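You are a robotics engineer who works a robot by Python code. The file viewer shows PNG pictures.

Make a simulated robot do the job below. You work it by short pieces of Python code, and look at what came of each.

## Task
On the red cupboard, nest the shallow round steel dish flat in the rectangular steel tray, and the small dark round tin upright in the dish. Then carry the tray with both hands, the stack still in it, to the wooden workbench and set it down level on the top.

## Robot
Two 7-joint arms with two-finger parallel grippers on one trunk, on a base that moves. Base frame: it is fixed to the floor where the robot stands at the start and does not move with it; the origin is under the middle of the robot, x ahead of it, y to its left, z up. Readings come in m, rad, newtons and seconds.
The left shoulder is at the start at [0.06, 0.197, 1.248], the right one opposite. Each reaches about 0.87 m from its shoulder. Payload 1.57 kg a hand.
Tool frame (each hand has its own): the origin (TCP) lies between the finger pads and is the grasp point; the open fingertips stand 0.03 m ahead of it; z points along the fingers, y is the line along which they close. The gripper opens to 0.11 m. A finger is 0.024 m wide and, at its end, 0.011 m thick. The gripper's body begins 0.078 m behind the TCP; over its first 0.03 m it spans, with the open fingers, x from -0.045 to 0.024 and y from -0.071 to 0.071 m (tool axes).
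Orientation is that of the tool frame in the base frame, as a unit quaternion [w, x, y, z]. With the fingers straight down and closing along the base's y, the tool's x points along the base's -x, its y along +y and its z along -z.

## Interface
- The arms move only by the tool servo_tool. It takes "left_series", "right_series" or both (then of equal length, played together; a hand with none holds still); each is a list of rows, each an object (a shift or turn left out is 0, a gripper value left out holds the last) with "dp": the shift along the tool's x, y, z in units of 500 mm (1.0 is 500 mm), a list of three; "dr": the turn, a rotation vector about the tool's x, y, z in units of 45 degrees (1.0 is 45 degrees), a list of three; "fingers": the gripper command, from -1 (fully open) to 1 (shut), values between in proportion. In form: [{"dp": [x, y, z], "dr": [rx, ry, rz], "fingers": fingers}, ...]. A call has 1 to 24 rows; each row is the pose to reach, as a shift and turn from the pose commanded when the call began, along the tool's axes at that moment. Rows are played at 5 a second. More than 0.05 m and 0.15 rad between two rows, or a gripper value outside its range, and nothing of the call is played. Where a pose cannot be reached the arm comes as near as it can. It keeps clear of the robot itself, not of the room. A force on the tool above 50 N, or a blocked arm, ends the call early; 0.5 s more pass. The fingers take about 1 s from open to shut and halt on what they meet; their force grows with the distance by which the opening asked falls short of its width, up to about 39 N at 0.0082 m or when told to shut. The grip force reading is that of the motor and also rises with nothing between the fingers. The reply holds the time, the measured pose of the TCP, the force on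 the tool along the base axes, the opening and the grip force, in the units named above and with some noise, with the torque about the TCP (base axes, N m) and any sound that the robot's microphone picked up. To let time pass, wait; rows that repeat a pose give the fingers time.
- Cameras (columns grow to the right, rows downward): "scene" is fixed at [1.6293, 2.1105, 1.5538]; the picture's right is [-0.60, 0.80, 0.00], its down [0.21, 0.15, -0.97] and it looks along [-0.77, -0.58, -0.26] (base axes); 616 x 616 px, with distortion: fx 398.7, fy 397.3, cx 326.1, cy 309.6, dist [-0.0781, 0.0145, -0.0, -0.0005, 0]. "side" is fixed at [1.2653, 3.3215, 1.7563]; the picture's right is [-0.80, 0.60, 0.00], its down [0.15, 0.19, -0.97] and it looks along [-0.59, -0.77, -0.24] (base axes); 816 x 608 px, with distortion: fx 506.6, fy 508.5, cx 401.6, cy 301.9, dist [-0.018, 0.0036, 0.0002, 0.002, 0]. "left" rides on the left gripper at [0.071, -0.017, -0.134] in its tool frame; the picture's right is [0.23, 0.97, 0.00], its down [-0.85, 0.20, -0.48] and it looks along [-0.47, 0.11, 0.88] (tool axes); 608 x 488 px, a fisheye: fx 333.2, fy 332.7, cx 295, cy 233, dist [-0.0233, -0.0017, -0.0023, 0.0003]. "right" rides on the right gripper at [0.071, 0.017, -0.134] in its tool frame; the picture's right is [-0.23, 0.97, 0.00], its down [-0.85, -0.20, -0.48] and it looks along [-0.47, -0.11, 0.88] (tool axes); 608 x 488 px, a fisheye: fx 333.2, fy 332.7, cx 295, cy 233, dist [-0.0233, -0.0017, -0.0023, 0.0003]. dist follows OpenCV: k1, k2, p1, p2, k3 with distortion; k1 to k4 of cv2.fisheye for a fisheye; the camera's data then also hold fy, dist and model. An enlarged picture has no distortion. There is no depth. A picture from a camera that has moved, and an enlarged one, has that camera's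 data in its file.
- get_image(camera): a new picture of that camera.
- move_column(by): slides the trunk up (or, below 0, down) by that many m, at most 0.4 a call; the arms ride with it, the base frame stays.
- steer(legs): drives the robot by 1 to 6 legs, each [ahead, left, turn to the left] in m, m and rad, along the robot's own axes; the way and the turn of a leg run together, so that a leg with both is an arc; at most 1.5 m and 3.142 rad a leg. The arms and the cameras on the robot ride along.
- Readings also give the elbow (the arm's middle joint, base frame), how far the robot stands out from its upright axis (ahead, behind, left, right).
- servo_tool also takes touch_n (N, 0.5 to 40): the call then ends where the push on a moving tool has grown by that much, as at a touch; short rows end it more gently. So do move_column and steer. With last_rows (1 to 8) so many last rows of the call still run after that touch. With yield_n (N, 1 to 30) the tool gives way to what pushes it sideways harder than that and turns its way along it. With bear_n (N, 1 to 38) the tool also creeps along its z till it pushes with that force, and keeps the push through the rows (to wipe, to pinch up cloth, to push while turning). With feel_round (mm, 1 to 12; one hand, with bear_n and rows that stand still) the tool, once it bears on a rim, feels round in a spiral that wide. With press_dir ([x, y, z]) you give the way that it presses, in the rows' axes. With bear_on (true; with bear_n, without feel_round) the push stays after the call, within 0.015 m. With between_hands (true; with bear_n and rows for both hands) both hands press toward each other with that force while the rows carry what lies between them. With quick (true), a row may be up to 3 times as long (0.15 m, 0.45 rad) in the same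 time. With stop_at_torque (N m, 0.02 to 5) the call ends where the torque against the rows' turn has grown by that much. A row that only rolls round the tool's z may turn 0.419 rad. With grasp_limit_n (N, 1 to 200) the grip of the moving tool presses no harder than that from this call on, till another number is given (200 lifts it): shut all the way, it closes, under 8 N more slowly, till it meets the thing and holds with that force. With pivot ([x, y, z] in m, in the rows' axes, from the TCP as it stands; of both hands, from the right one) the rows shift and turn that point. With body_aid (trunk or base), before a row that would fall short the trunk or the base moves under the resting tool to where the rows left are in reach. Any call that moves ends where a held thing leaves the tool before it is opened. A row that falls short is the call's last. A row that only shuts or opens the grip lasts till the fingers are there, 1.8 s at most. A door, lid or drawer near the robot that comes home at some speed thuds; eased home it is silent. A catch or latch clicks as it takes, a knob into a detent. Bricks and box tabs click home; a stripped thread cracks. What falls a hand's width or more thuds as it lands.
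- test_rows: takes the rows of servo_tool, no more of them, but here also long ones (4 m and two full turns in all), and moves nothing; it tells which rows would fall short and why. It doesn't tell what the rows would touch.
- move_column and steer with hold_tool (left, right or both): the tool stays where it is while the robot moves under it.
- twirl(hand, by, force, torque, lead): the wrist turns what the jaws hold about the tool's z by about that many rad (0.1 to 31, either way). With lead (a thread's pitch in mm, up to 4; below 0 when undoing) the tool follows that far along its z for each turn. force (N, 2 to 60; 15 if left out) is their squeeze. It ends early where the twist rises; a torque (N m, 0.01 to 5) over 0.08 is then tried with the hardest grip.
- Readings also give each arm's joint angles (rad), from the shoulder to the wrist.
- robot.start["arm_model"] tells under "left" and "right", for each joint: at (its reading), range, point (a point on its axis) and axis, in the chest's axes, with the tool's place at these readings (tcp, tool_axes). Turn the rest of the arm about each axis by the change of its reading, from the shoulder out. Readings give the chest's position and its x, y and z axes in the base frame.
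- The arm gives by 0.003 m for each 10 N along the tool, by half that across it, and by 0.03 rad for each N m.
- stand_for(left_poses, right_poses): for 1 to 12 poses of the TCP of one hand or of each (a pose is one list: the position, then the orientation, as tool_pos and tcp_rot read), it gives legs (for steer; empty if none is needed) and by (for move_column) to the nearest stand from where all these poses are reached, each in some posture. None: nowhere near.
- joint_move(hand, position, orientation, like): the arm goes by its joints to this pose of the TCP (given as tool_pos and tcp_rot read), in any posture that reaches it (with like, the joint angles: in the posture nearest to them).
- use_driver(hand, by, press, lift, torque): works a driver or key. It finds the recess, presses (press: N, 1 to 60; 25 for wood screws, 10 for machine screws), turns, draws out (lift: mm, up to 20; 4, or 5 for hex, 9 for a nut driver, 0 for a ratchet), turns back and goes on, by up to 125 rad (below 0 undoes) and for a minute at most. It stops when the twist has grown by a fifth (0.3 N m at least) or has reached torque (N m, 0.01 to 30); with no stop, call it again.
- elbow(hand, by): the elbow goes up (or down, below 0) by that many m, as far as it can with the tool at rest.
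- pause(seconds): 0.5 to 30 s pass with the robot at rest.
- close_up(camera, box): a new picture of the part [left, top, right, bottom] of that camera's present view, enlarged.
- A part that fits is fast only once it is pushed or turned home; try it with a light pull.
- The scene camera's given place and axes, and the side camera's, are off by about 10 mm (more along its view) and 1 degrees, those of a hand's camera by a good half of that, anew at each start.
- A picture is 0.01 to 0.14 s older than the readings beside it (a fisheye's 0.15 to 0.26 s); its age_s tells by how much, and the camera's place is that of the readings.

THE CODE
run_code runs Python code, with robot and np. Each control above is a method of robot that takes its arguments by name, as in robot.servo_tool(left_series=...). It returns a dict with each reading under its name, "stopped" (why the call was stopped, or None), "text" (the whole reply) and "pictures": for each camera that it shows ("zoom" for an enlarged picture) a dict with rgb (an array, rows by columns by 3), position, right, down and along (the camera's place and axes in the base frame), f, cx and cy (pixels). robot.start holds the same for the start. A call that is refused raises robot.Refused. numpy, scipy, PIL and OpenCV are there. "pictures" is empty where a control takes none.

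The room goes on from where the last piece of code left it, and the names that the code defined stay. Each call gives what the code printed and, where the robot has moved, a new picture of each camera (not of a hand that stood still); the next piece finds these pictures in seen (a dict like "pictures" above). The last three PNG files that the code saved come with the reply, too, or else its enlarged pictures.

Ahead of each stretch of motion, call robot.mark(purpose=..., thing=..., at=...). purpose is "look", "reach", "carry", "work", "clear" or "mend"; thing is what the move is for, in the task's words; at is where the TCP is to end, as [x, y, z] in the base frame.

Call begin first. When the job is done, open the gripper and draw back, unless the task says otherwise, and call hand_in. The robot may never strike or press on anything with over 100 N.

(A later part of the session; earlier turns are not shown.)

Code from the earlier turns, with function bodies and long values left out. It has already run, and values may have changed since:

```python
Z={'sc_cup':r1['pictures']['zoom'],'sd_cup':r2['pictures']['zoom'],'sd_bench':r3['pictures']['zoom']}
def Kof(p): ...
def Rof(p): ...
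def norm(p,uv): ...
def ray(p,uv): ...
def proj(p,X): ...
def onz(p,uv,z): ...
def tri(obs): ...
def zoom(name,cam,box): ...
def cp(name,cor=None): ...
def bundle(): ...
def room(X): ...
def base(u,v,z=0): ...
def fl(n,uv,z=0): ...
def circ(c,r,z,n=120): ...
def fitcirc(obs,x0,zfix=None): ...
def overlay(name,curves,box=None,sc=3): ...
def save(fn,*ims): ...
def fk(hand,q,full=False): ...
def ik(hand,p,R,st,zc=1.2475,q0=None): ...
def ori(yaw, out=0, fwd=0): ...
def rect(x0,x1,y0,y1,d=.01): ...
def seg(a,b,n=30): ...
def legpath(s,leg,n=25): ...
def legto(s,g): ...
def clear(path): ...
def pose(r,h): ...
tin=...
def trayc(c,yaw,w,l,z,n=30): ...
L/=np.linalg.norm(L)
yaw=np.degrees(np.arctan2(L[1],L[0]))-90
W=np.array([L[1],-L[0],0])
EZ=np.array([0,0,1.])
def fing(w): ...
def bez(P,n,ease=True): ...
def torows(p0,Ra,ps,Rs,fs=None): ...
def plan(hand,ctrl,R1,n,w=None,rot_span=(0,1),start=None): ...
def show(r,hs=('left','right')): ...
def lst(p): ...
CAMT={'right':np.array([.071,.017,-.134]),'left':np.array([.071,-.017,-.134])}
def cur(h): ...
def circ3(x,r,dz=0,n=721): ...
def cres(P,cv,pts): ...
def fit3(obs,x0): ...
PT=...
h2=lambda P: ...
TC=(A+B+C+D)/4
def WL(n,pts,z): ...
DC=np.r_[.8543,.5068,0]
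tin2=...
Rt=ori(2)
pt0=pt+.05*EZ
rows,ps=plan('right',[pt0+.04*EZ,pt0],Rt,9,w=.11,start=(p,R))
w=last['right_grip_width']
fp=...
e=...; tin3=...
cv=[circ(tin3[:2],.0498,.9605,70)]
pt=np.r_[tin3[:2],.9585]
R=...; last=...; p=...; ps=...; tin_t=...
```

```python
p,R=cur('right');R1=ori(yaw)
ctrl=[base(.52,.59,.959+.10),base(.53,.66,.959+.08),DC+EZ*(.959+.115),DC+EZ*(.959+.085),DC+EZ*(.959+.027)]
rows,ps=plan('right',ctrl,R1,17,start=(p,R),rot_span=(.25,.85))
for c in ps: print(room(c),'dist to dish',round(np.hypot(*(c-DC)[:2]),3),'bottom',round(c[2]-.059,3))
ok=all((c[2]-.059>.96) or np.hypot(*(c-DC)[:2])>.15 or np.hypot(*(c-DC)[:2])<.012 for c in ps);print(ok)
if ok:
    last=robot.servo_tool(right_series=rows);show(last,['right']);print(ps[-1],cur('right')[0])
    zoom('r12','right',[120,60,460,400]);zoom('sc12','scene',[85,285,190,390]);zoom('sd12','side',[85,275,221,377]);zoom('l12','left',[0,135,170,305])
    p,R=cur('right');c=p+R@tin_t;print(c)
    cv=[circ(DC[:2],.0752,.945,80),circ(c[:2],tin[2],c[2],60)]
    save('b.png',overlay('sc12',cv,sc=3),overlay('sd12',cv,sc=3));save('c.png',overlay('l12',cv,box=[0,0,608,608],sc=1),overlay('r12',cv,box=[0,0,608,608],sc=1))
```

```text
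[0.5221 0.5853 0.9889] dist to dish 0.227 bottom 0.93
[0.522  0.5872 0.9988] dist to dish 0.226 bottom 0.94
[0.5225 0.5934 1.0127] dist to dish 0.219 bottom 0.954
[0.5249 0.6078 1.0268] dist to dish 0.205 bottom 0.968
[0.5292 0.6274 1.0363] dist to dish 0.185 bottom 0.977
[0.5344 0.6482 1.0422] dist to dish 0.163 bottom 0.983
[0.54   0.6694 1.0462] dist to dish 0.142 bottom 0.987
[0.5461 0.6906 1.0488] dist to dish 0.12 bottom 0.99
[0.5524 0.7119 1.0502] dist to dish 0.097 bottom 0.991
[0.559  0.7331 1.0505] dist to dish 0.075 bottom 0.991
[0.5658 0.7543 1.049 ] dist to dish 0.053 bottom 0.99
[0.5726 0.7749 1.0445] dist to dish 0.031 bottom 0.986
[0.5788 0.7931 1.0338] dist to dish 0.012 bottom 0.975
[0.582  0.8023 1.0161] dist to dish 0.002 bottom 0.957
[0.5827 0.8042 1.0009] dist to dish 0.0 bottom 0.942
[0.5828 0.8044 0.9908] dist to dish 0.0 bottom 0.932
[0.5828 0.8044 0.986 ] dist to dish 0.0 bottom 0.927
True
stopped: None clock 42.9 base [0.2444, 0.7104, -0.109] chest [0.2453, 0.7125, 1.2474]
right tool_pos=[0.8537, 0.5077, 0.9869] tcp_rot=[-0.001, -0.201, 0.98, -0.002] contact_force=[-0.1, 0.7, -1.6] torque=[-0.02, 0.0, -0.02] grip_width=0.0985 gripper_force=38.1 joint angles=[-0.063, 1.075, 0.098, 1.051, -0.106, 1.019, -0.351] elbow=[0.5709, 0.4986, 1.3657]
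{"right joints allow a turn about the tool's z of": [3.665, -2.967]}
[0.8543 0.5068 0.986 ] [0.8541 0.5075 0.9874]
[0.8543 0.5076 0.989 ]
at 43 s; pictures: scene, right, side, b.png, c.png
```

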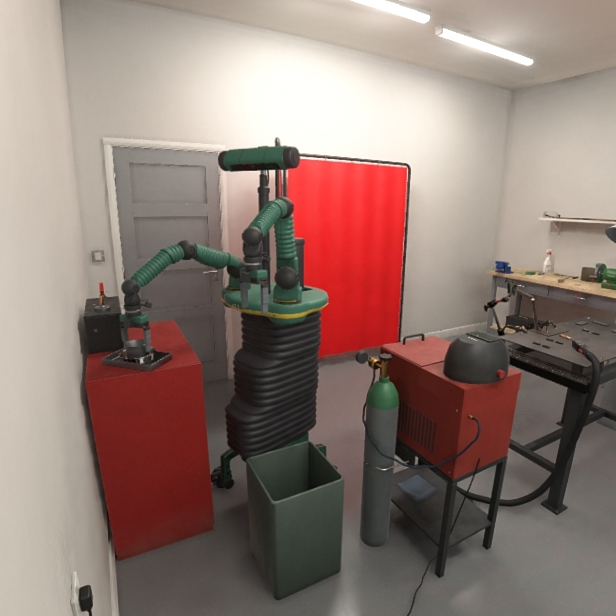

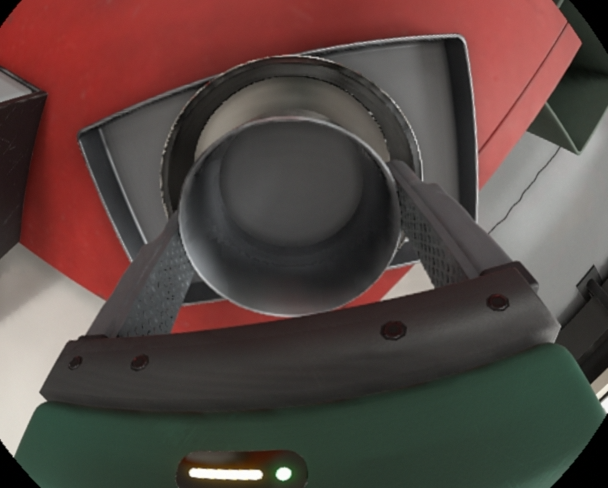

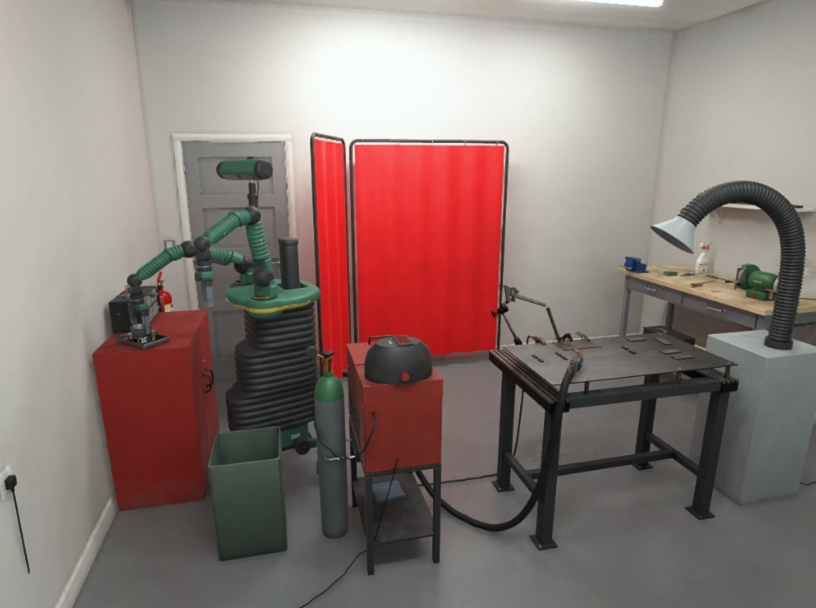

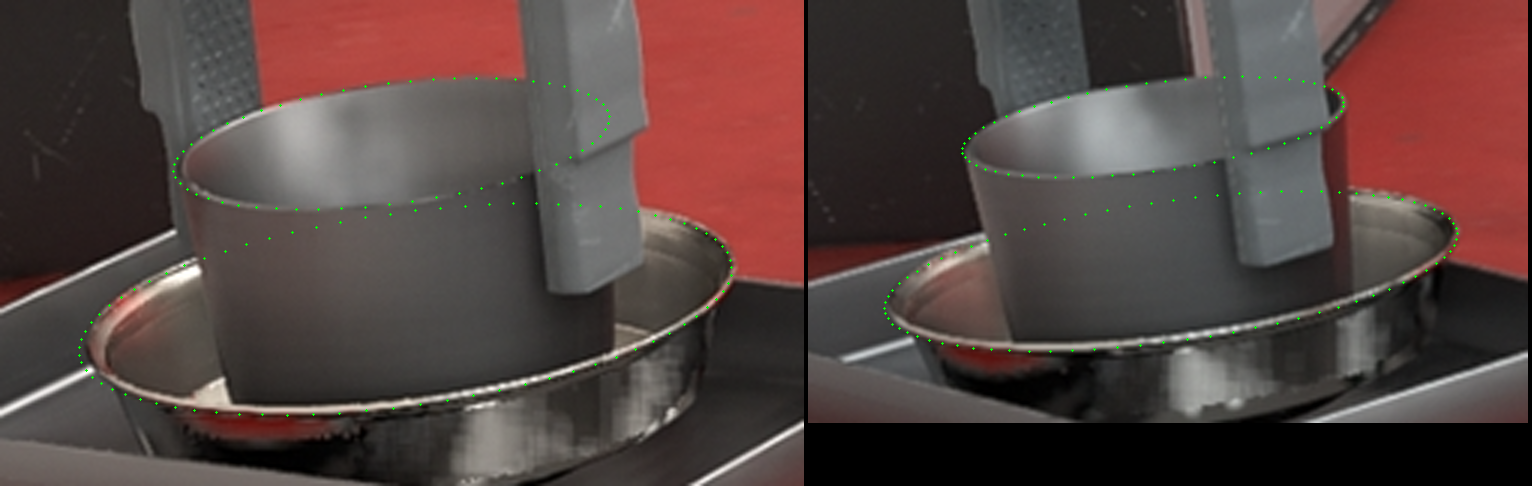

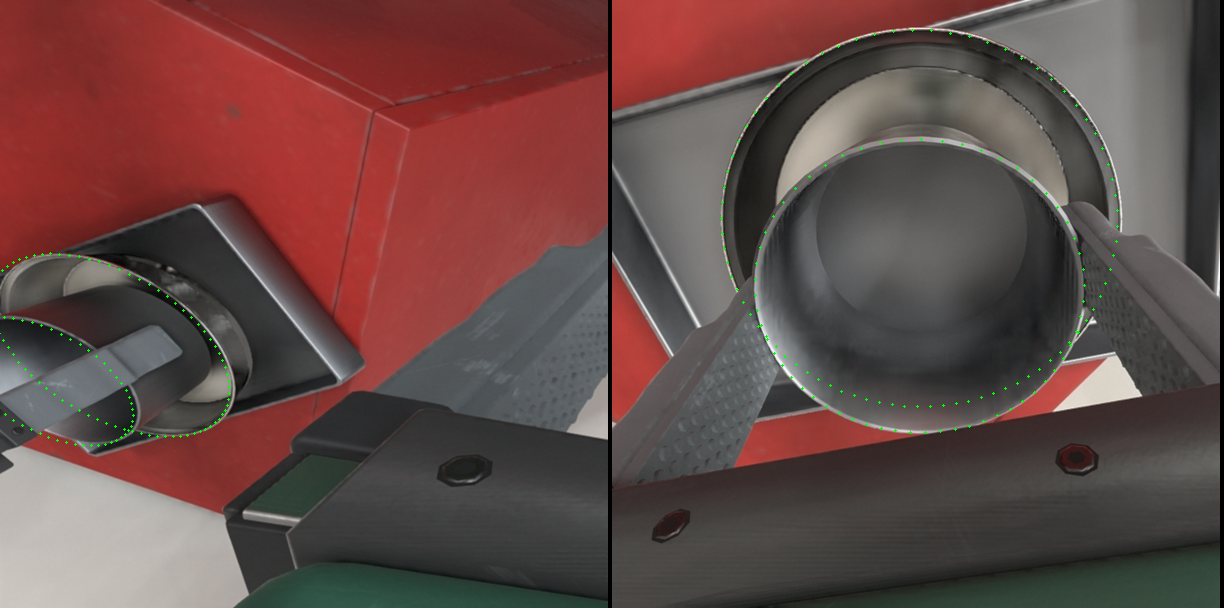

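```python
p,R=cur('right');dz=[.004,.008,.0105,.012,.0135,.015,.0165,.018,.0195,.021,.0225]
last=robot.servo_tool(right_series=torows(p,R,[p-EZ*d for d in dz],[R]*len(dz)),touch_n=3);show(last,['right']);print(cur('right')[0])
```

```text
stopped: stopped in row 5 (right hand): the force on the tool changed by as much as was asked; the commanded pose now lies on the row's line, as far along as the tool got clock 44.3 base [0.2443, 0.7104, -0.109] chest [0.2454, 0.7124, 1.2474]
right tool_pos=[0.8552, 0.5074, 0.977] tcp_rot=[-0.001, -0.201, 0.98, -0.002] contact_force=[0.1, 0.1, -0.7] torque=[0.02, 0.01, 0.0] grip_width=0.0985 gripper_force=39.1 joint angles=[-0.065, 1.096, 0.096, 1.044, -0.106, 1.005, -0.349] elbow=[0.5734, 0.497, 1.3603]
{"right joints allow a turn about the tool's z of": [3.665, -2.967], 'stopped in row 5 (right hand)': "the force on the tool changed by as much as was asked; the commanded pose now lies on the row's line, as far along as the tool got"}
[0.855  0.5071 0.9772]
at 44 s; pictures: scene, right, side
```

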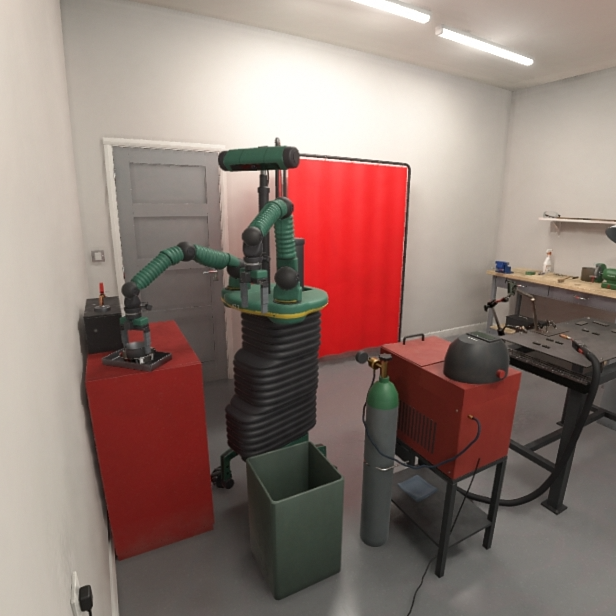

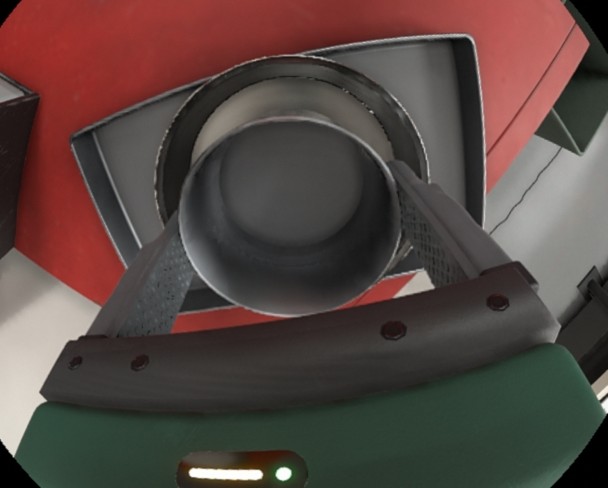

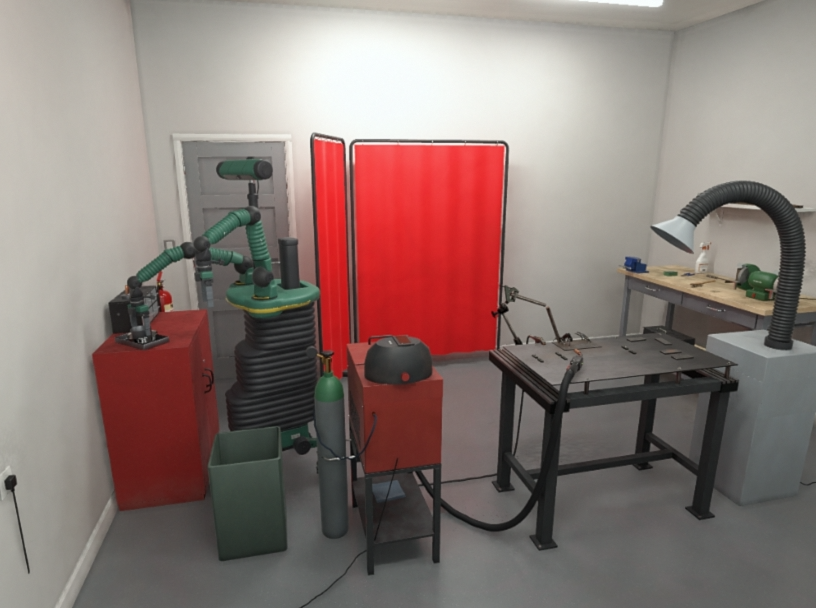

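```python
p,R=cur('right');pu=p+.05*EZ
robot.mark(purpose='clear',thing='small dark round tin',at=lst(pu))
ps=[p+d*EZ for d in(0,.008,.025,.042,.05)]
last=robot.servo_tool(right_series=torows(p,R,ps,[R]*5,[-1]*5));show(last,['right'])
TC0=TC-.001*W-.0005*L
Rg=ori(yaw,0,14);zt=Rg[:,2]
gR=np.r_[TC0[:2],.9105]-.1225*L+.003*W-.03*zt;gL=np.r_[TC0[:2],.9105]+.1225*L+.003*W-.03*zt
if last['stopped'] is None:
    robot.mark(purpose='reach',thing='rectangular steel tray',at=lst(gR))
    n=16
    p,R=cur('right');rr,psr=plan('right',[p+.015*EZ-.03*L,gR-.11*zt,gR-.09*zt,gR-.04*zt],Rg,n,w=.03,start=(p,R),rot_span=(0,.7))
    p,R=cur('left');rl,psl=plan('left',[gL-.2*zt,gL-.04*zt],Rg,n,w=.03,start=(p,R),rot_span=(0,.85))
    for a,b in zip(psr,psl): print(room(a),round((a-TC)@L,3),room(b),round(np.linalg.norm(a-b),3))
    last=robot.servo_tool(left_series=rl,right_series=rr);show(last)
    print(psr[-1],cur('right')[0],psl[-1],cur('left')[0])
zoom('r13','right',[130,60,470,400]);zoom('sc13','scene',[75,265,200,390]);zoom('sd13','side',[85,275,221,377]);zoom('l13','left',[120,60,460,400])
cv=[trayc(TC0,yaw,.146,.245,TC[2]),circ(DC[:2],.0752,.945,80),circ(DC[:2],tin[2],.978,60)]
save('b.png',overlay('sc13',cv,box=[0,0,616,616],sc=1),overlay('sd13',cv,box=[0,0,816,606],sc=1));save('c.png',overlay('l13',cv,box=[0,0,608,608],sc=2));save('d.png',overlay('r13',cv,box=[0,0,608,608],sc=2))
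```

```text
stopped: None clock 46.5 base [0.2444, 0.7104, -0.109] chest [0.2451, 0.7125, 1.2474]
right tool_pos=[0.8538, 0.5076, 1.0245] tcp_rot=[-0.002, -0.201, 0.98, -0.003] contact_force=[0.1, -0.5, 0.1] torque=[-0.01, 0.01, 0.0] grip_width=0.11 gripper_force=0.1 joint angles=[-0.061, 1.016, 0.101, 1.042, -0.103, 1.089, -0.353] elbow=[0.5594, 0.4993, 1.3819]
{"right joints allow a turn about the tool's z of": [3.665, -2.967]}
[0.5847 0.8027 1.0255] -0.002 [0.1888 1.1934 1.2099] 0.586
[0.5885 0.7983 1.0277] -0.008 [0.2009 1.178  1.2063] 0.571
[0.5942 0.791  1.0303] -0.017 [0.2193 1.1546 1.2006] 0.549
[0.6014 0.781  1.0329] -0.029 [0.2437 1.124  1.1924] 0.521
[0.6088 0.7702 1.0349] -0.042 [0.2693 1.0923 1.1829] 0.491
[0.6161 0.7592 1.0361] -0.055 [0.2949 1.061  1.1723] 0.461
[0.6233 0.7482 1.0365] -0.068 [0.3206 1.0301 1.1604] 0.432
[0.6306 0.7372 1.0359] -0.08 [0.3462 1.     1.147 ] 0.403
[0.6379 0.7264 1.0338] -0.093 [0.3718 0.9707 1.1315] 0.374
[0.6452 0.7165 1.0292] -0.105 [0.3972 0.9429 1.1134] 0.346
[0.652  0.7091 1.0208] -0.115 [0.4221 0.9172 1.0917] 0.318
[0.6569 0.7063 1.0089] -0.121 [0.4458 0.8952 1.0653] 0.289
[0.6599 0.7069 0.9967] -0.123 [0.4658 0.8803 1.0341] 0.263
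[0.6617 0.7083 0.9874] -0.123 [0.4775 0.8755 1.0067] 0.25
[0.6627 0.7093 0.9813] -0.123 [0.4828 0.8762 0.9876] 0.245
[0.6632 0.7099 0.9784] -0.123 [0.4846 0.8775 0.9784] 0.245
stopped: None clock 51.0 base [0.2444, 0.7104, -0.109] chest [0.2464, 0.7094, 1.2473]
left tool_pos=[0.79, 0.6117, 0.9781] tcp_rot=[0.119, -0.2, 0.972, 0.026] contact_force=[-0.3, 0.3, -0.8] torque=[-0.03, 0.01, -0.04] grip_width=0.0297 gripper_force=0.1 joint angles=[-0.487, 0.916, 0.075, 1.435, -0.424, 0.71, 1.36] elbow=[0.5454, 0.7466, 1.4066]
right tool_pos=[0.8904, 0.3897, 0.9795] tcp_rot=[0.119, -0.203, 0.972, 0.026] contact_force=[0.6, 0.1, 0.2] torque=[-0.01, 0.0, -0.05] grip_width=0.0297 gripper_force=0.0 joint angles=[0.236, 1.107, 0.194, 1.051, -0.024, 0.799, -0.674] elbow=[0.5594, 0.4142, 1.3568]
{"left joints allow a turn about the tool's z of": [4.712, 0.0], "right joints allow a turn about the tool's z of": [4.189, -2.618]}
[0.8906 0.3881 0.9784] [0.8905 0.3889 0.9793] [0.7932 0.6129 0.9784] [0.7902 0.6121 0.9786]
at 51 s; pictures: scene, right, left, side, b.png, c.png, d.png
```

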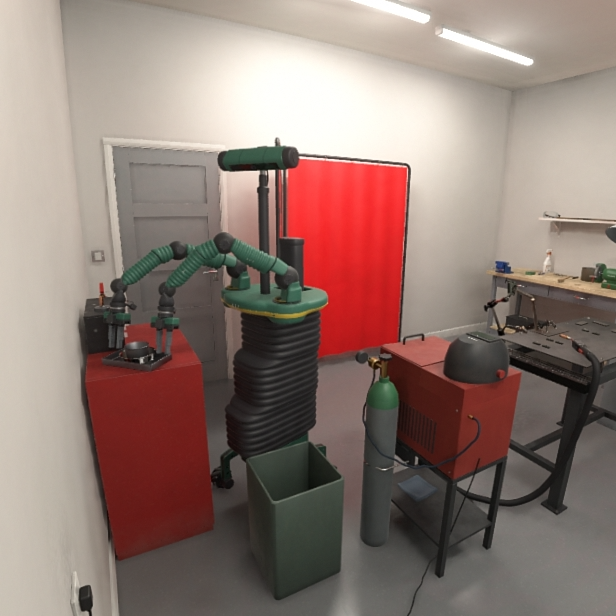

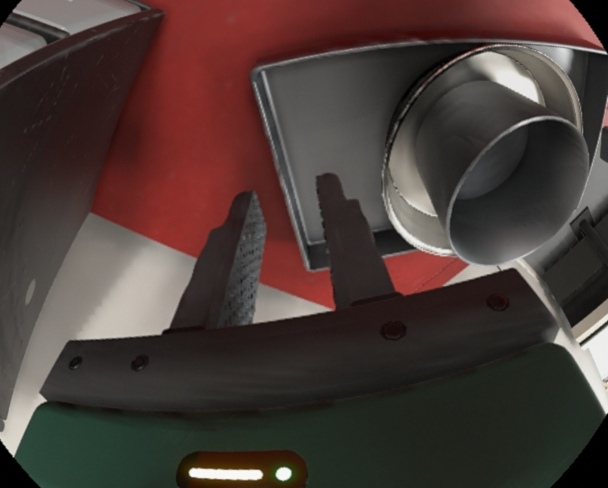

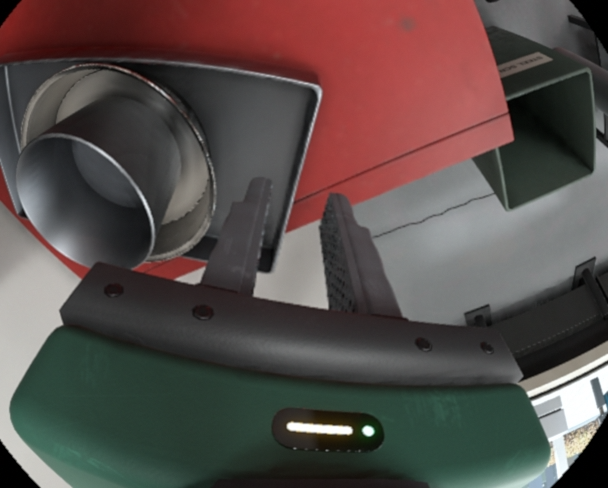

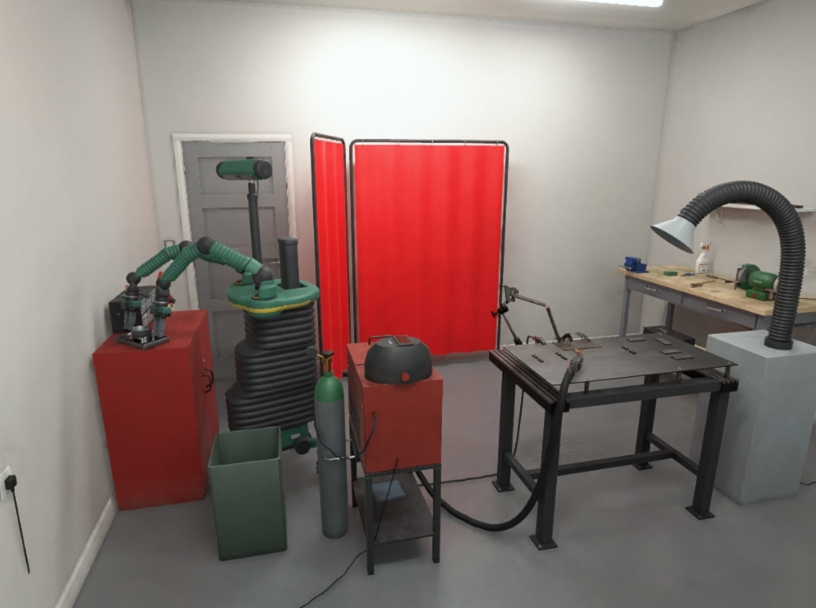

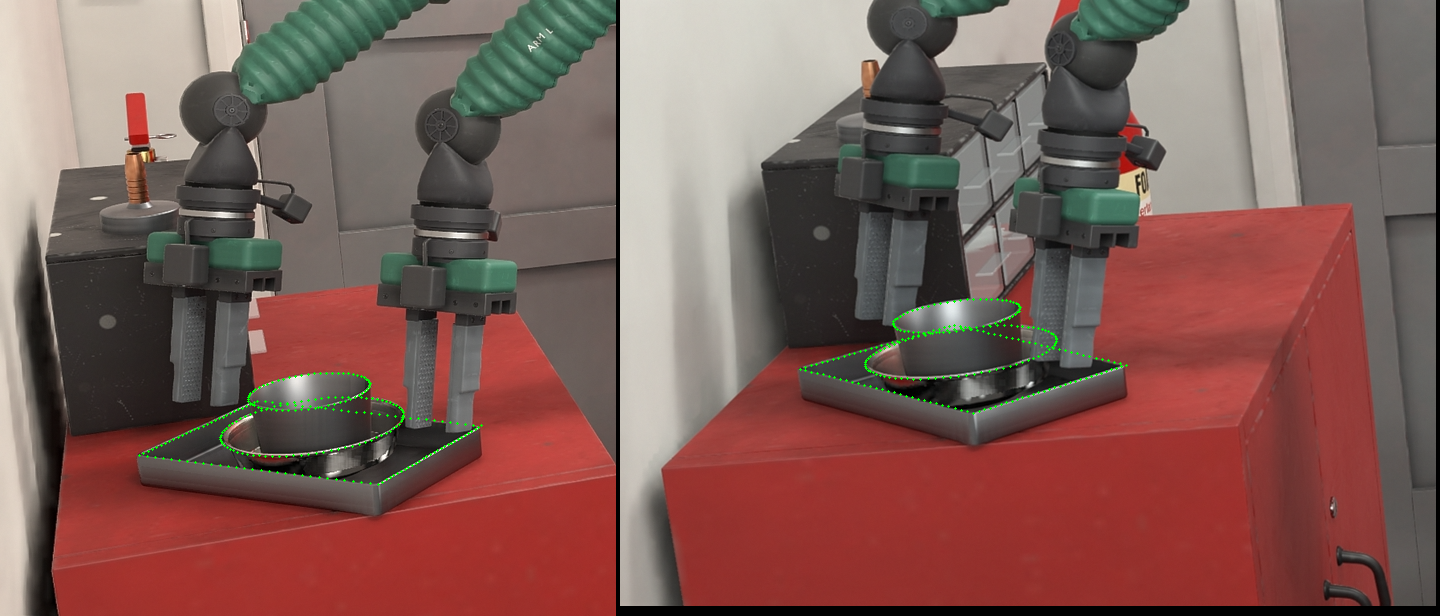

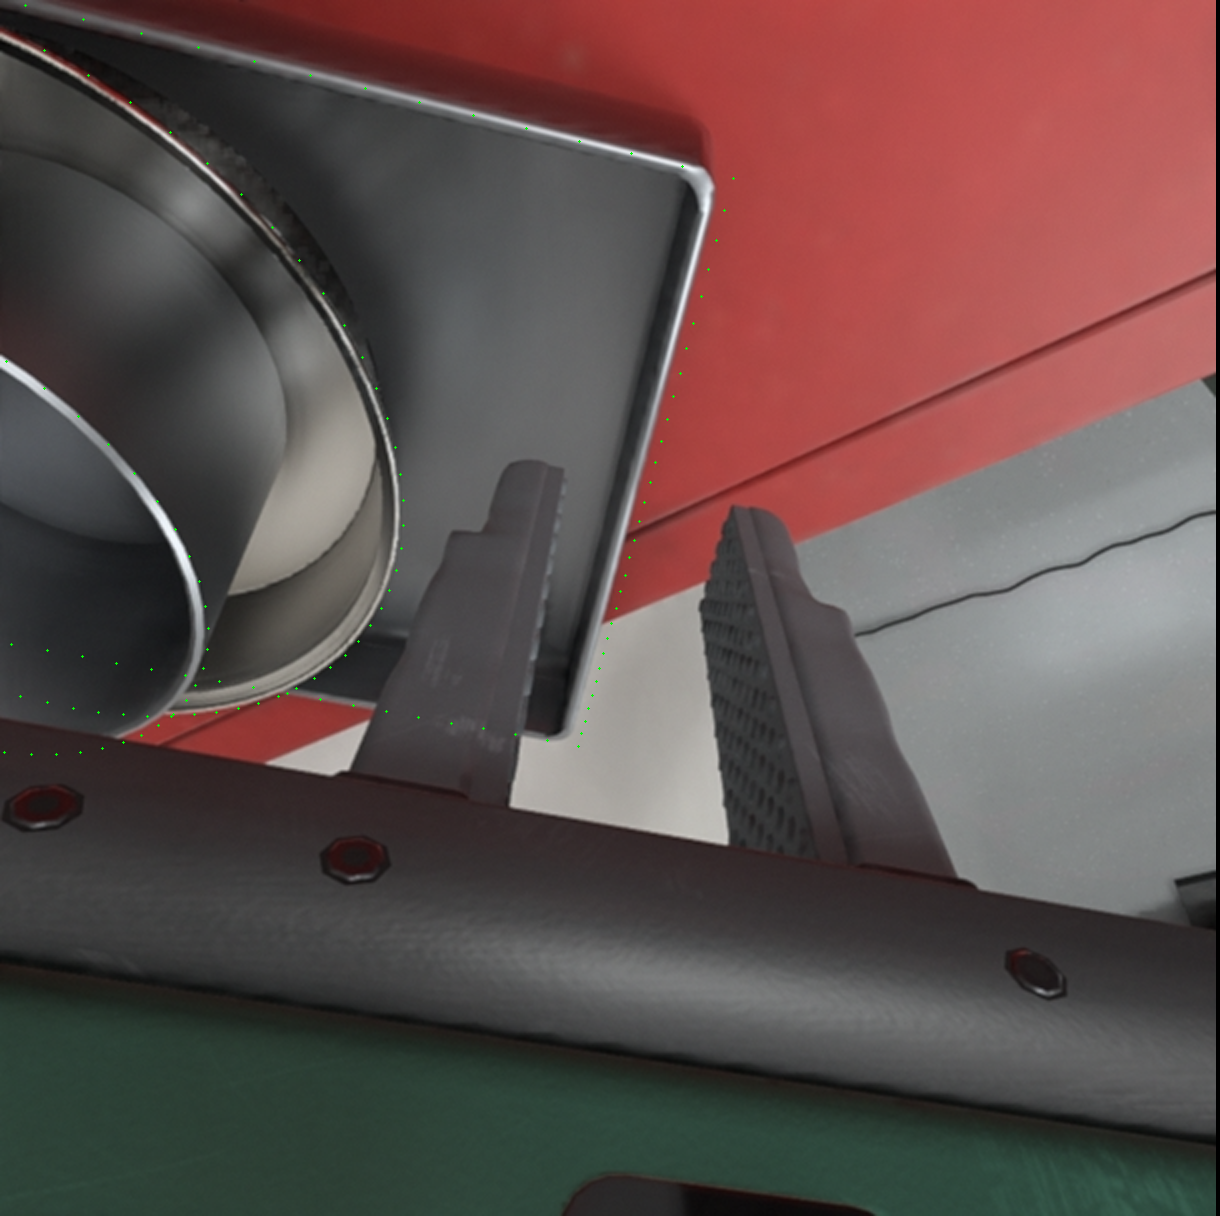

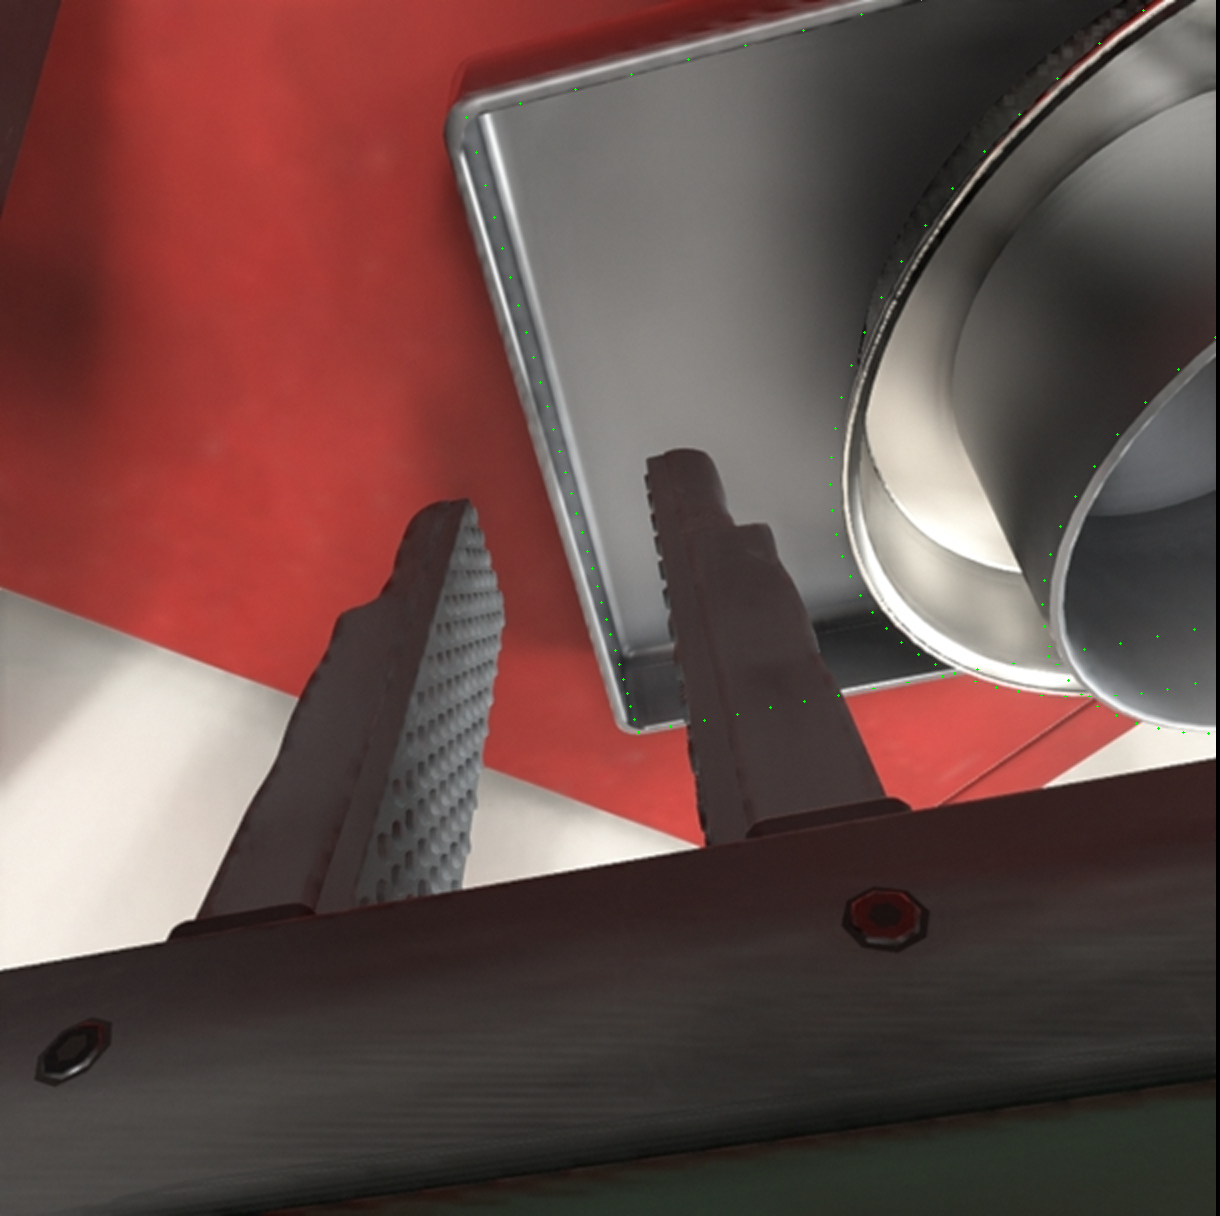

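```python
def intool(h,name,pts,z=None,zt_=None):
    R=pose(last,h)[1];p=Z[name]['position']-R@CAMT[h];P=cp(name)
    if z is not None: return (onz(P,pts,z)-p)@R
    d=ray(P,pts)@R;o=R.T@(P['position']-p);return o+d*((zt_-o[2])/d[:,2])[:,None]
wl=intool('left','l13',h2([(697,250),(638,470),(575,700)]),z=.9305);tl=intool('left','l13',h2([(564,468),(732,505)]),zt_=.03)
wr=intool('right','r13',h2([(468,200),(540,450),(612,690)]),z=.9305);tr=intool('right','r13',h2([(471,499),(646,458)]),zt_=.03)
print(wl,tl,wr,tr,sep='\n')
yl=wl[1,1]-tl[:,1].mean();yr=wr[1,1]-tr[:,1].mean();print(yl,yr)
print(intool('left','l13',h2([(650,158),(545,737)]),z=.9305).mean(0),intool('right','r13',h2([(520,92),(660,727)]),z=.9305).mean(0))
print('floor corner z',tri([(cp('r13'),(627/2,657/2)),(cp('r1_tray'),(237,519)),(cp('l1_tray'),(137,485))]))
print((cur('left')[0]-cur('right')[0])@L+yl-yr)
```

```text
[[ 0.0542 -0.0037  0.0367]
 [ 0.0099 -0.0038  0.0477]
 [-0.0588 -0.0044  0.0648]]
[[ 0.0134 -0.0185  0.03  ]
 [ 0.0132  0.0133  0.03  ]]
[[ 0.0576 -0.0032  0.0357]
 [ 0.0114 -0.0036  0.0472]
 [-0.0564 -0.0036  0.0641]]
[[ 0.0108 -0.0157  0.03  ]
 [ 0.0113  0.0162  0.03  ]]
-0.0012023410103529693 -0.003869353472452109
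[-0.0041 -0.0122  0.0512] [-0.0012  0.0072  0.0504]
floor corner z (array([0.9697, 0.4226, 0.9041]), [0.00043502530356035303, 0.0007493895731198113, 0.00040377145847719743])
0.24736152677996093
at 51 s; pictures: none, as the robot has not moved
```

```python
def lin(d,fr,f=None): return [dict({'dp':[float(x) for x in np.array(d)*t/.5]},**({} if f is None else {'fingers':f})) for t in fr]
fr=[.15,.45,.75,.93,1]
dl=[-.003,-.0015,.0405];dr_=[.0015,-.003,.0405]
last=robot.servo_tool(left_series=lin(dl,fr)+lin(dl,[1],1.0),right_series=lin(dr_,fr)+lin(dr_,[1],1.0));show(last)
print(cur('left')[0],cur('right')[0])
zoom('r14','right',[130,30,500,400]);zoom('sc14','scene',[75,265,200,390]);zoom('l14','left',[90,30,460,400])
save('a.png',Z['l14']['rgb'],Z['r14']['rgb'],overlay('sc14',cv[:1],box=[0,0,616,616],sc=1))
zoom('sd_b2','side',[610,235,746,337]);zoom('sc_b2','scene',[485,230,600,345]);save('b.png',Z['sd_b2']['rgb']);save('c.png',Z['sc_b2']['rgb'])
```

```text
stopped: None clock 52.8 base [0.2444, 0.7104, -0.109] chest [0.2465, 0.7093, 1.2473]
left tool_pos=[0.8011, 0.6174, 0.9398] tcp_rot=[0.119, -0.2, 0.972, 0.027] contact_force=[0.0, 1.0, 0.9] torque=[-0.04, -0.02, 0.01] grip_width=0.0023 gripper_force=38.9 joint angles=[-0.48, 1.023, 0.059, 1.368, -0.428, 0.667, 1.351] elbow=[0.5571, 0.7406, 1.3794]
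right tool_pos=[0.9, 0.3889, 0.9411] tcp_rot=[0.119, -0.201, 0.972, 0.025] contact_force=[0.3, -1.3, 1.0] torque=[0.04, -0.11, -0.16] grip_width=0.0025 gripper_force=39.0 joint angles=[0.218, 1.225, 0.187, 0.939, -0.028, 0.792, -0.674] elbow=[0.5696, 0.4181, 1.3208]
{"left joints allow a turn about the tool's z of": [4.712, -0.175], "right joints allow a turn about the tool's z of": [4.014, -2.618]}
[0.8016 0.6173 0.94  ] [0.9003 0.3887 0.9414]
at 53 s; pictures: scene, right, left, side, a.png, b.png, c.png
```

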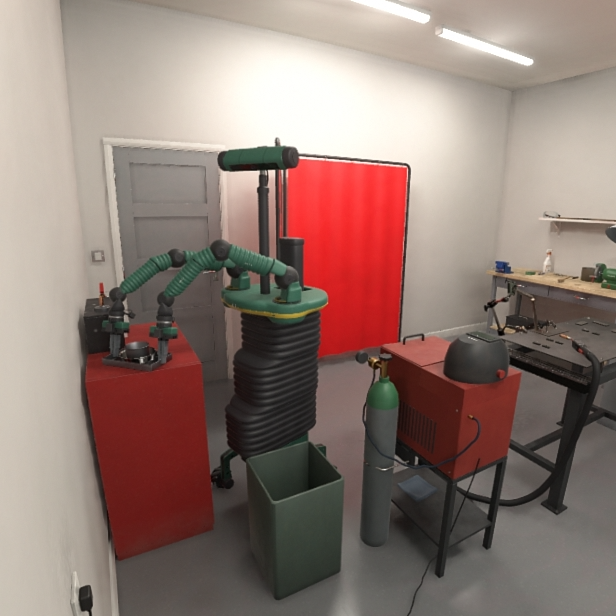

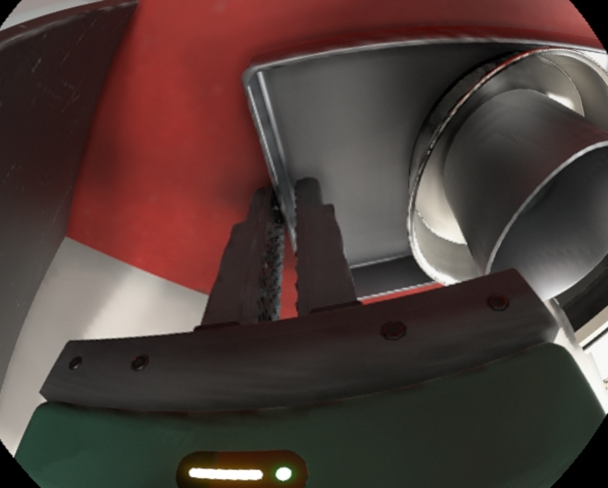

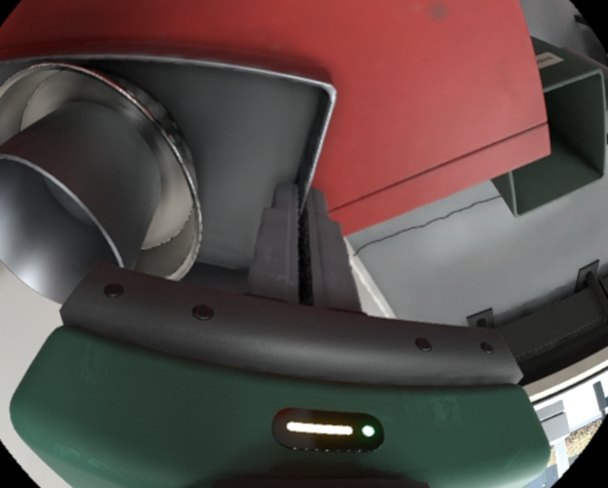

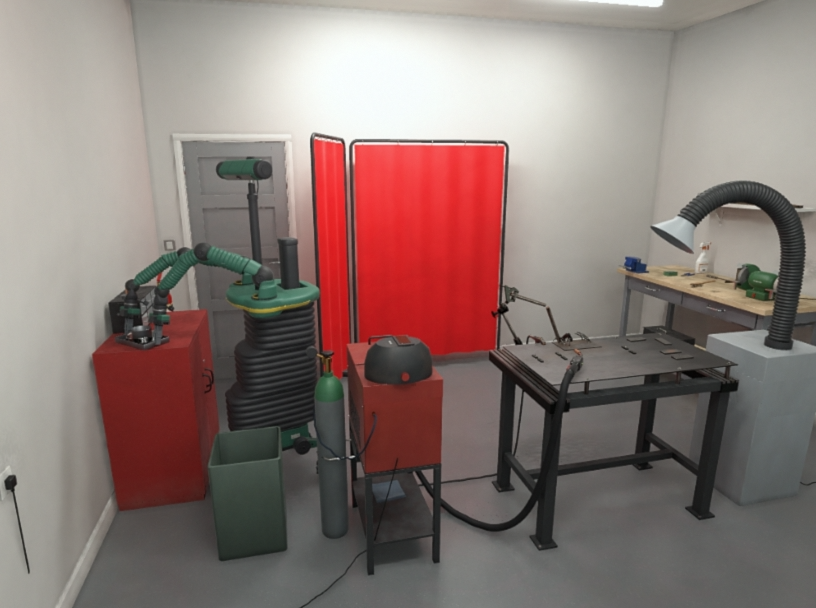

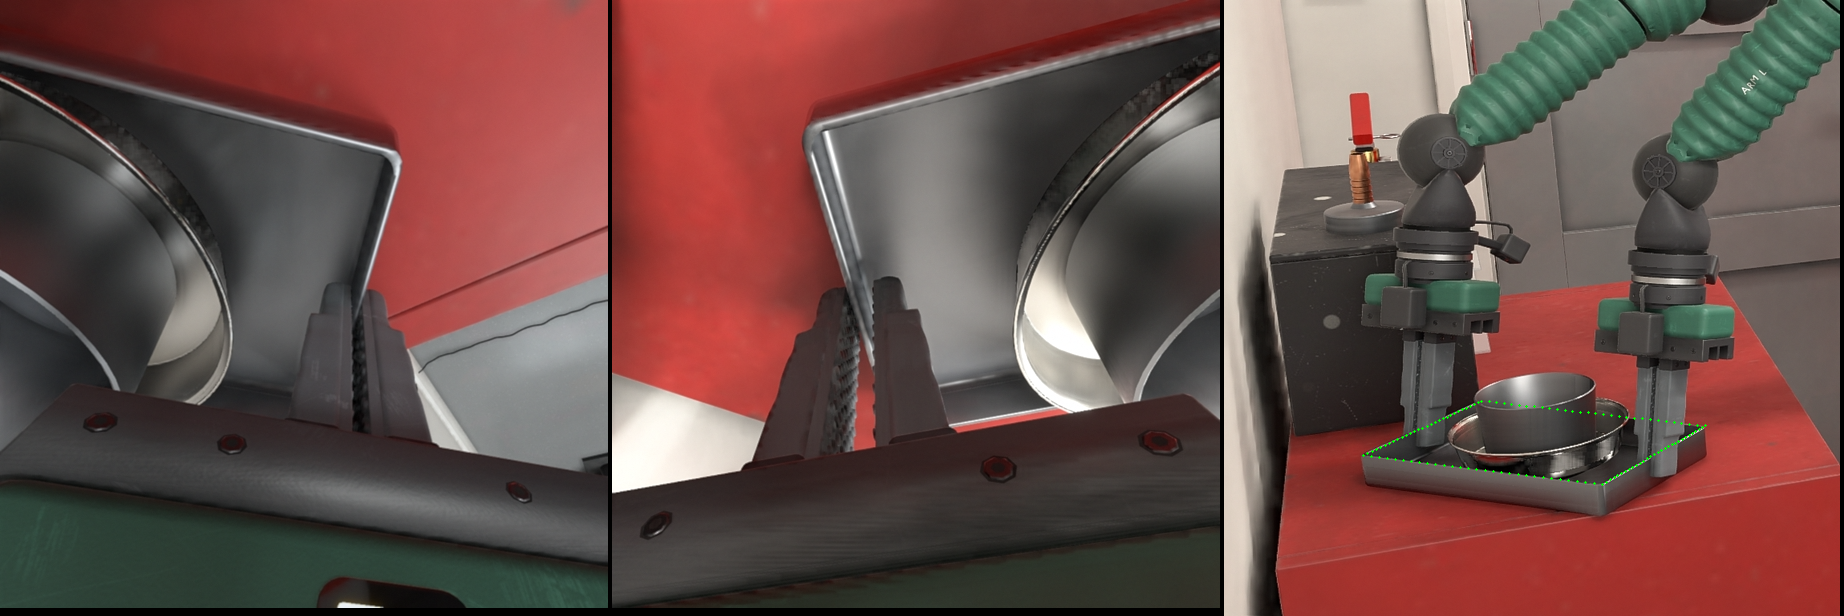

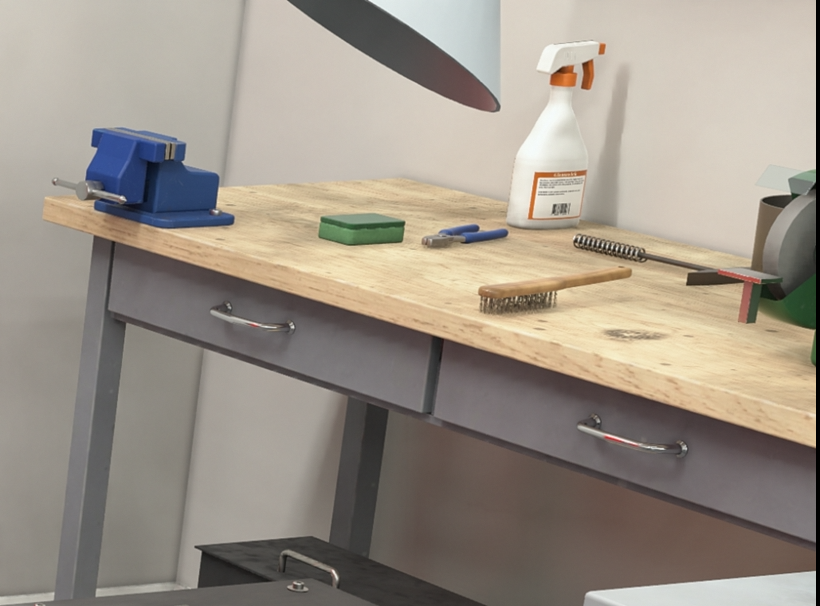

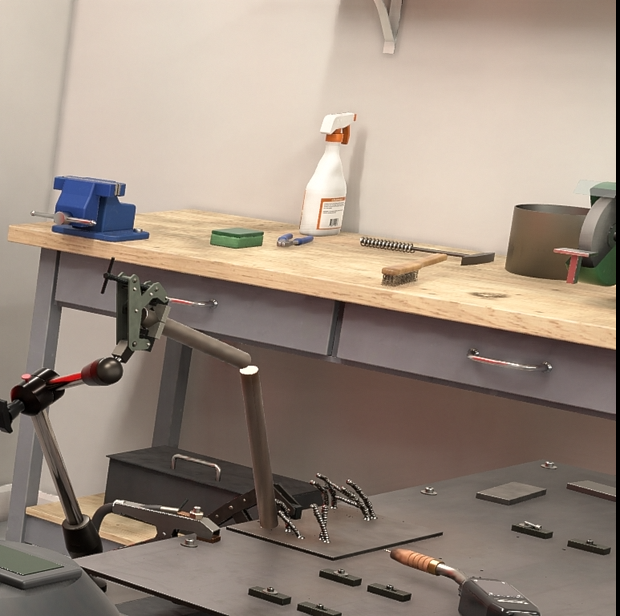

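```python
BP={'cornerFL':((44,198),(9,226)),'cornerBL':((403,177),(184,208)),'vise base':((233,224),(149,238)),'vise base front':((160,228),(112,241)),'vise knob':((55,181),(33,213)),
'box front':((352,245),(240,248)),'box left':((319,238),(211,244)),'box right':((403,241),(263,245)),'plier nose':((430,247),(281,246)),'plier h':((507,236),(313,240)),
'brush front':((487,312),(389,286)),'brush end':((630,273),(446,258)),'knot':((635,335),(488,295)),'hammer':((575,243),(361,242)),'rest':((748,322),(571,283)),'drawer mid':((432,413),(332,356)),'hL':((290,328),(213,304)),'hR1':((596,423),(473,354)),'hR2':((680,449),(546,367))}
for k,(a,b) in BP.items():
    X,e=tri([(cp('sd_b2'),a),(cp('sc_b2'),b)]);print(k,room(X),np.round(e,4),' side@.885',fl('sd_b2',[a],.885)[0])
print(fl('sd_bench',[(65,181),(620,339),(548,285),(615,303),(655,300)],.885))
print('hood',room(tri([(cp('sd_bench'),(191,25)),(cp('sc_bench'),(566,14))])[0]))
print('table feet',fl('sd_mid',[(234,484),(546,438),(677,545),(320,603)]),fl('sc_mid',[(464,450)]))
print('table corners',fl('sd_mid',[(203,180),(340,303),(763,247)],.79),room(tri([(cp('sd_mid'),(234,171)),(cp('sc_bench'),(97,461))])[0]))
print('clamp arm',room(tri([(cp('sc_bench'),(42,343)),(cp('sd_mid'),(212,98))])[0]))
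print('fume box',fl('sd_mid',[(767,528),(653,420)]))
print('cable',fl('sd_mid',[(50,479),(150,467),(218,456)]),fl('sd_cupall',[(730,408),(790,401),(816,401)]))
print('screen',room(tri([(cp('scene0'),(409,166)),(cp('side0'),(507,143))])[0]),fl('sc_foot',[(549,357)]))
print('weld',room(PT['weld3']),'bin',room(PT['bin2']),room(PT['bin1']),'cyl',room(tri([(cp('sc_mid'),(94,119)),(cp('sd_base'),(591,104))])[0]))
zoom('sd_lane','side',[300,300,560,510]);zoom('sc_lane','scene',[270,300,520,550]);
```

```text
cornerFL [-3.1379 -0.4094  0.8875] [0.0005 0.0005]  side@.885 [-3.1483 -0.4233  0.885 ]
cornerBL [-3.8322 -0.4554  0.8799] [0.0003 0.0003]  side@.885 [-3.8094 -0.4306  0.885 ]
vise base [-3.2575 -0.1397  0.8918] [0.0006 0.0006]  side@.885 [-3.284  -0.1713  0.885 ]
vise base front [-3.1347 -0.1408  0.8927] [0.0001 0.0001]  side@.885 [-3.161  -0.1733  0.885 ]
vise knob [-3.0691 -0.2969  0.937 ] [0.0007 0.0007]  side@.885 [-3.257  -0.5451  0.885 ]
box front [-3.306   0.0413  0.8936] [0.0005 0.0005]  side@.885 [-3.3394  0.0041  0.885 ]
box left [-3.3111 -0.0286  0.8906] [0.0003 0.0003]  side@.885 [-3.3305 -0.0505  0.885 ]
box right [-3.3988  0.0326  0.8925] [0.0007 0.0007]  side@.885 [-3.4298 -0.0011  0.885 ]
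plier nose [-3.4196  0.0604  0.8907] [0.0017 0.0017]  side@.885 [-3.4346  0.0446  0.885 ]
plier h [-3.5723  0.0355  0.8916] [0.0003 0.0003]  side@.885 [-3.5996  0.0073  0.885 ]
brush front [-3.1611  0.4443  0.8926] [0.0016 0.0016]  side@.885 [-3.1933  0.4107  0.885 ]
brush end [-3.415   0.4042  0.9216] [0.001 0.001]  side@.885 [-3.5623  0.2617  0.885 ]
knot [-3.2607  0.5741  0.8877] [0.0001 0.0001]  side@.885 [-3.2703  0.565   0.885 ]
hammer [-3.6053  0.1216  0.8971] [0.0003 0.0003]  side@.885 [-3.653   0.0742  0.885 ]
rest [-3.2991  0.6934  0.9282] [0.0004 0.0004]  side@.885 [-3.4649  0.5426  0.885 ]
drawer mid [-3.2061  0.3307  0.7278] [0.0014 0.0014]  side@.885 [-2.7423  0.8202  0.885 ]
hL [-3.1926  0.0727  0.7876] [0.0002 0.0002]  side@.885 [-2.8869  0.4228  0.885 ]
hR1 [-3.1959  0.5995  0.7854] [0.0001 0.0001]  side@.885 [-2.8836  0.9027  0.885 ]
hR2 [-3.1867  0.7323  0.7885] [0.0002 0.0002]  side@.885 [-2.8831  1.0148  0.885 ]
[[-3.1492 -0.4266  0.885 ]
 [-3.1356  1.0822  0.885 ]
 [-3.3531  0.7395  0.885 ]
 [-3.3504  0.8821  0.885 ]
 [-3.4408  0.883   0.885 ]]
hood [-1.9944  1.3385  1.4703]
table feet [[-1.3108  1.2117  0.    ]
 [-2.2281  1.2262  0.    ]
 [-2.2211  1.6865  0.    ]
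 [-1.3097  1.659   0.    ]] [[-1.3035  1.6794  0.    ]]
table corners [[-1.246   1.0884  0.79  ]
 [-1.2258  1.7881  0.79  ]
 [-2.2256  1.7694  0.79  ]] [-1.2782  1.1937  0.8484]
clamp arm [-1.2574  1.0966  1.0019]
fume box [[-2.4799  1.6868  0.    ]
 [-2.5804  1.222   0.    ]]
cable [[-0.8581  1.0758 -0.    ]
 [-1.128   1.0891  0.    ]
 [-1.3221  1.0863  0.    ]] [[-0.8577  1.0696  0.    ]
 [-1.0286  1.0789  0.    ]
 [-1.0987  1.0965  0.    ]]
screen [-2.112  -0.6642  1.9822] [[-0.4954  0.103   0.    ]]
weld [-0.4462  1.1631  0.9224] bin [-0.0897  1.1303  0.4961] [0.2195 1.125  0.4961] cyl [-0.3329  1.3416  0.9509]
at 53 s; pictures: 152_zoom.png, 153_zoom.png
```

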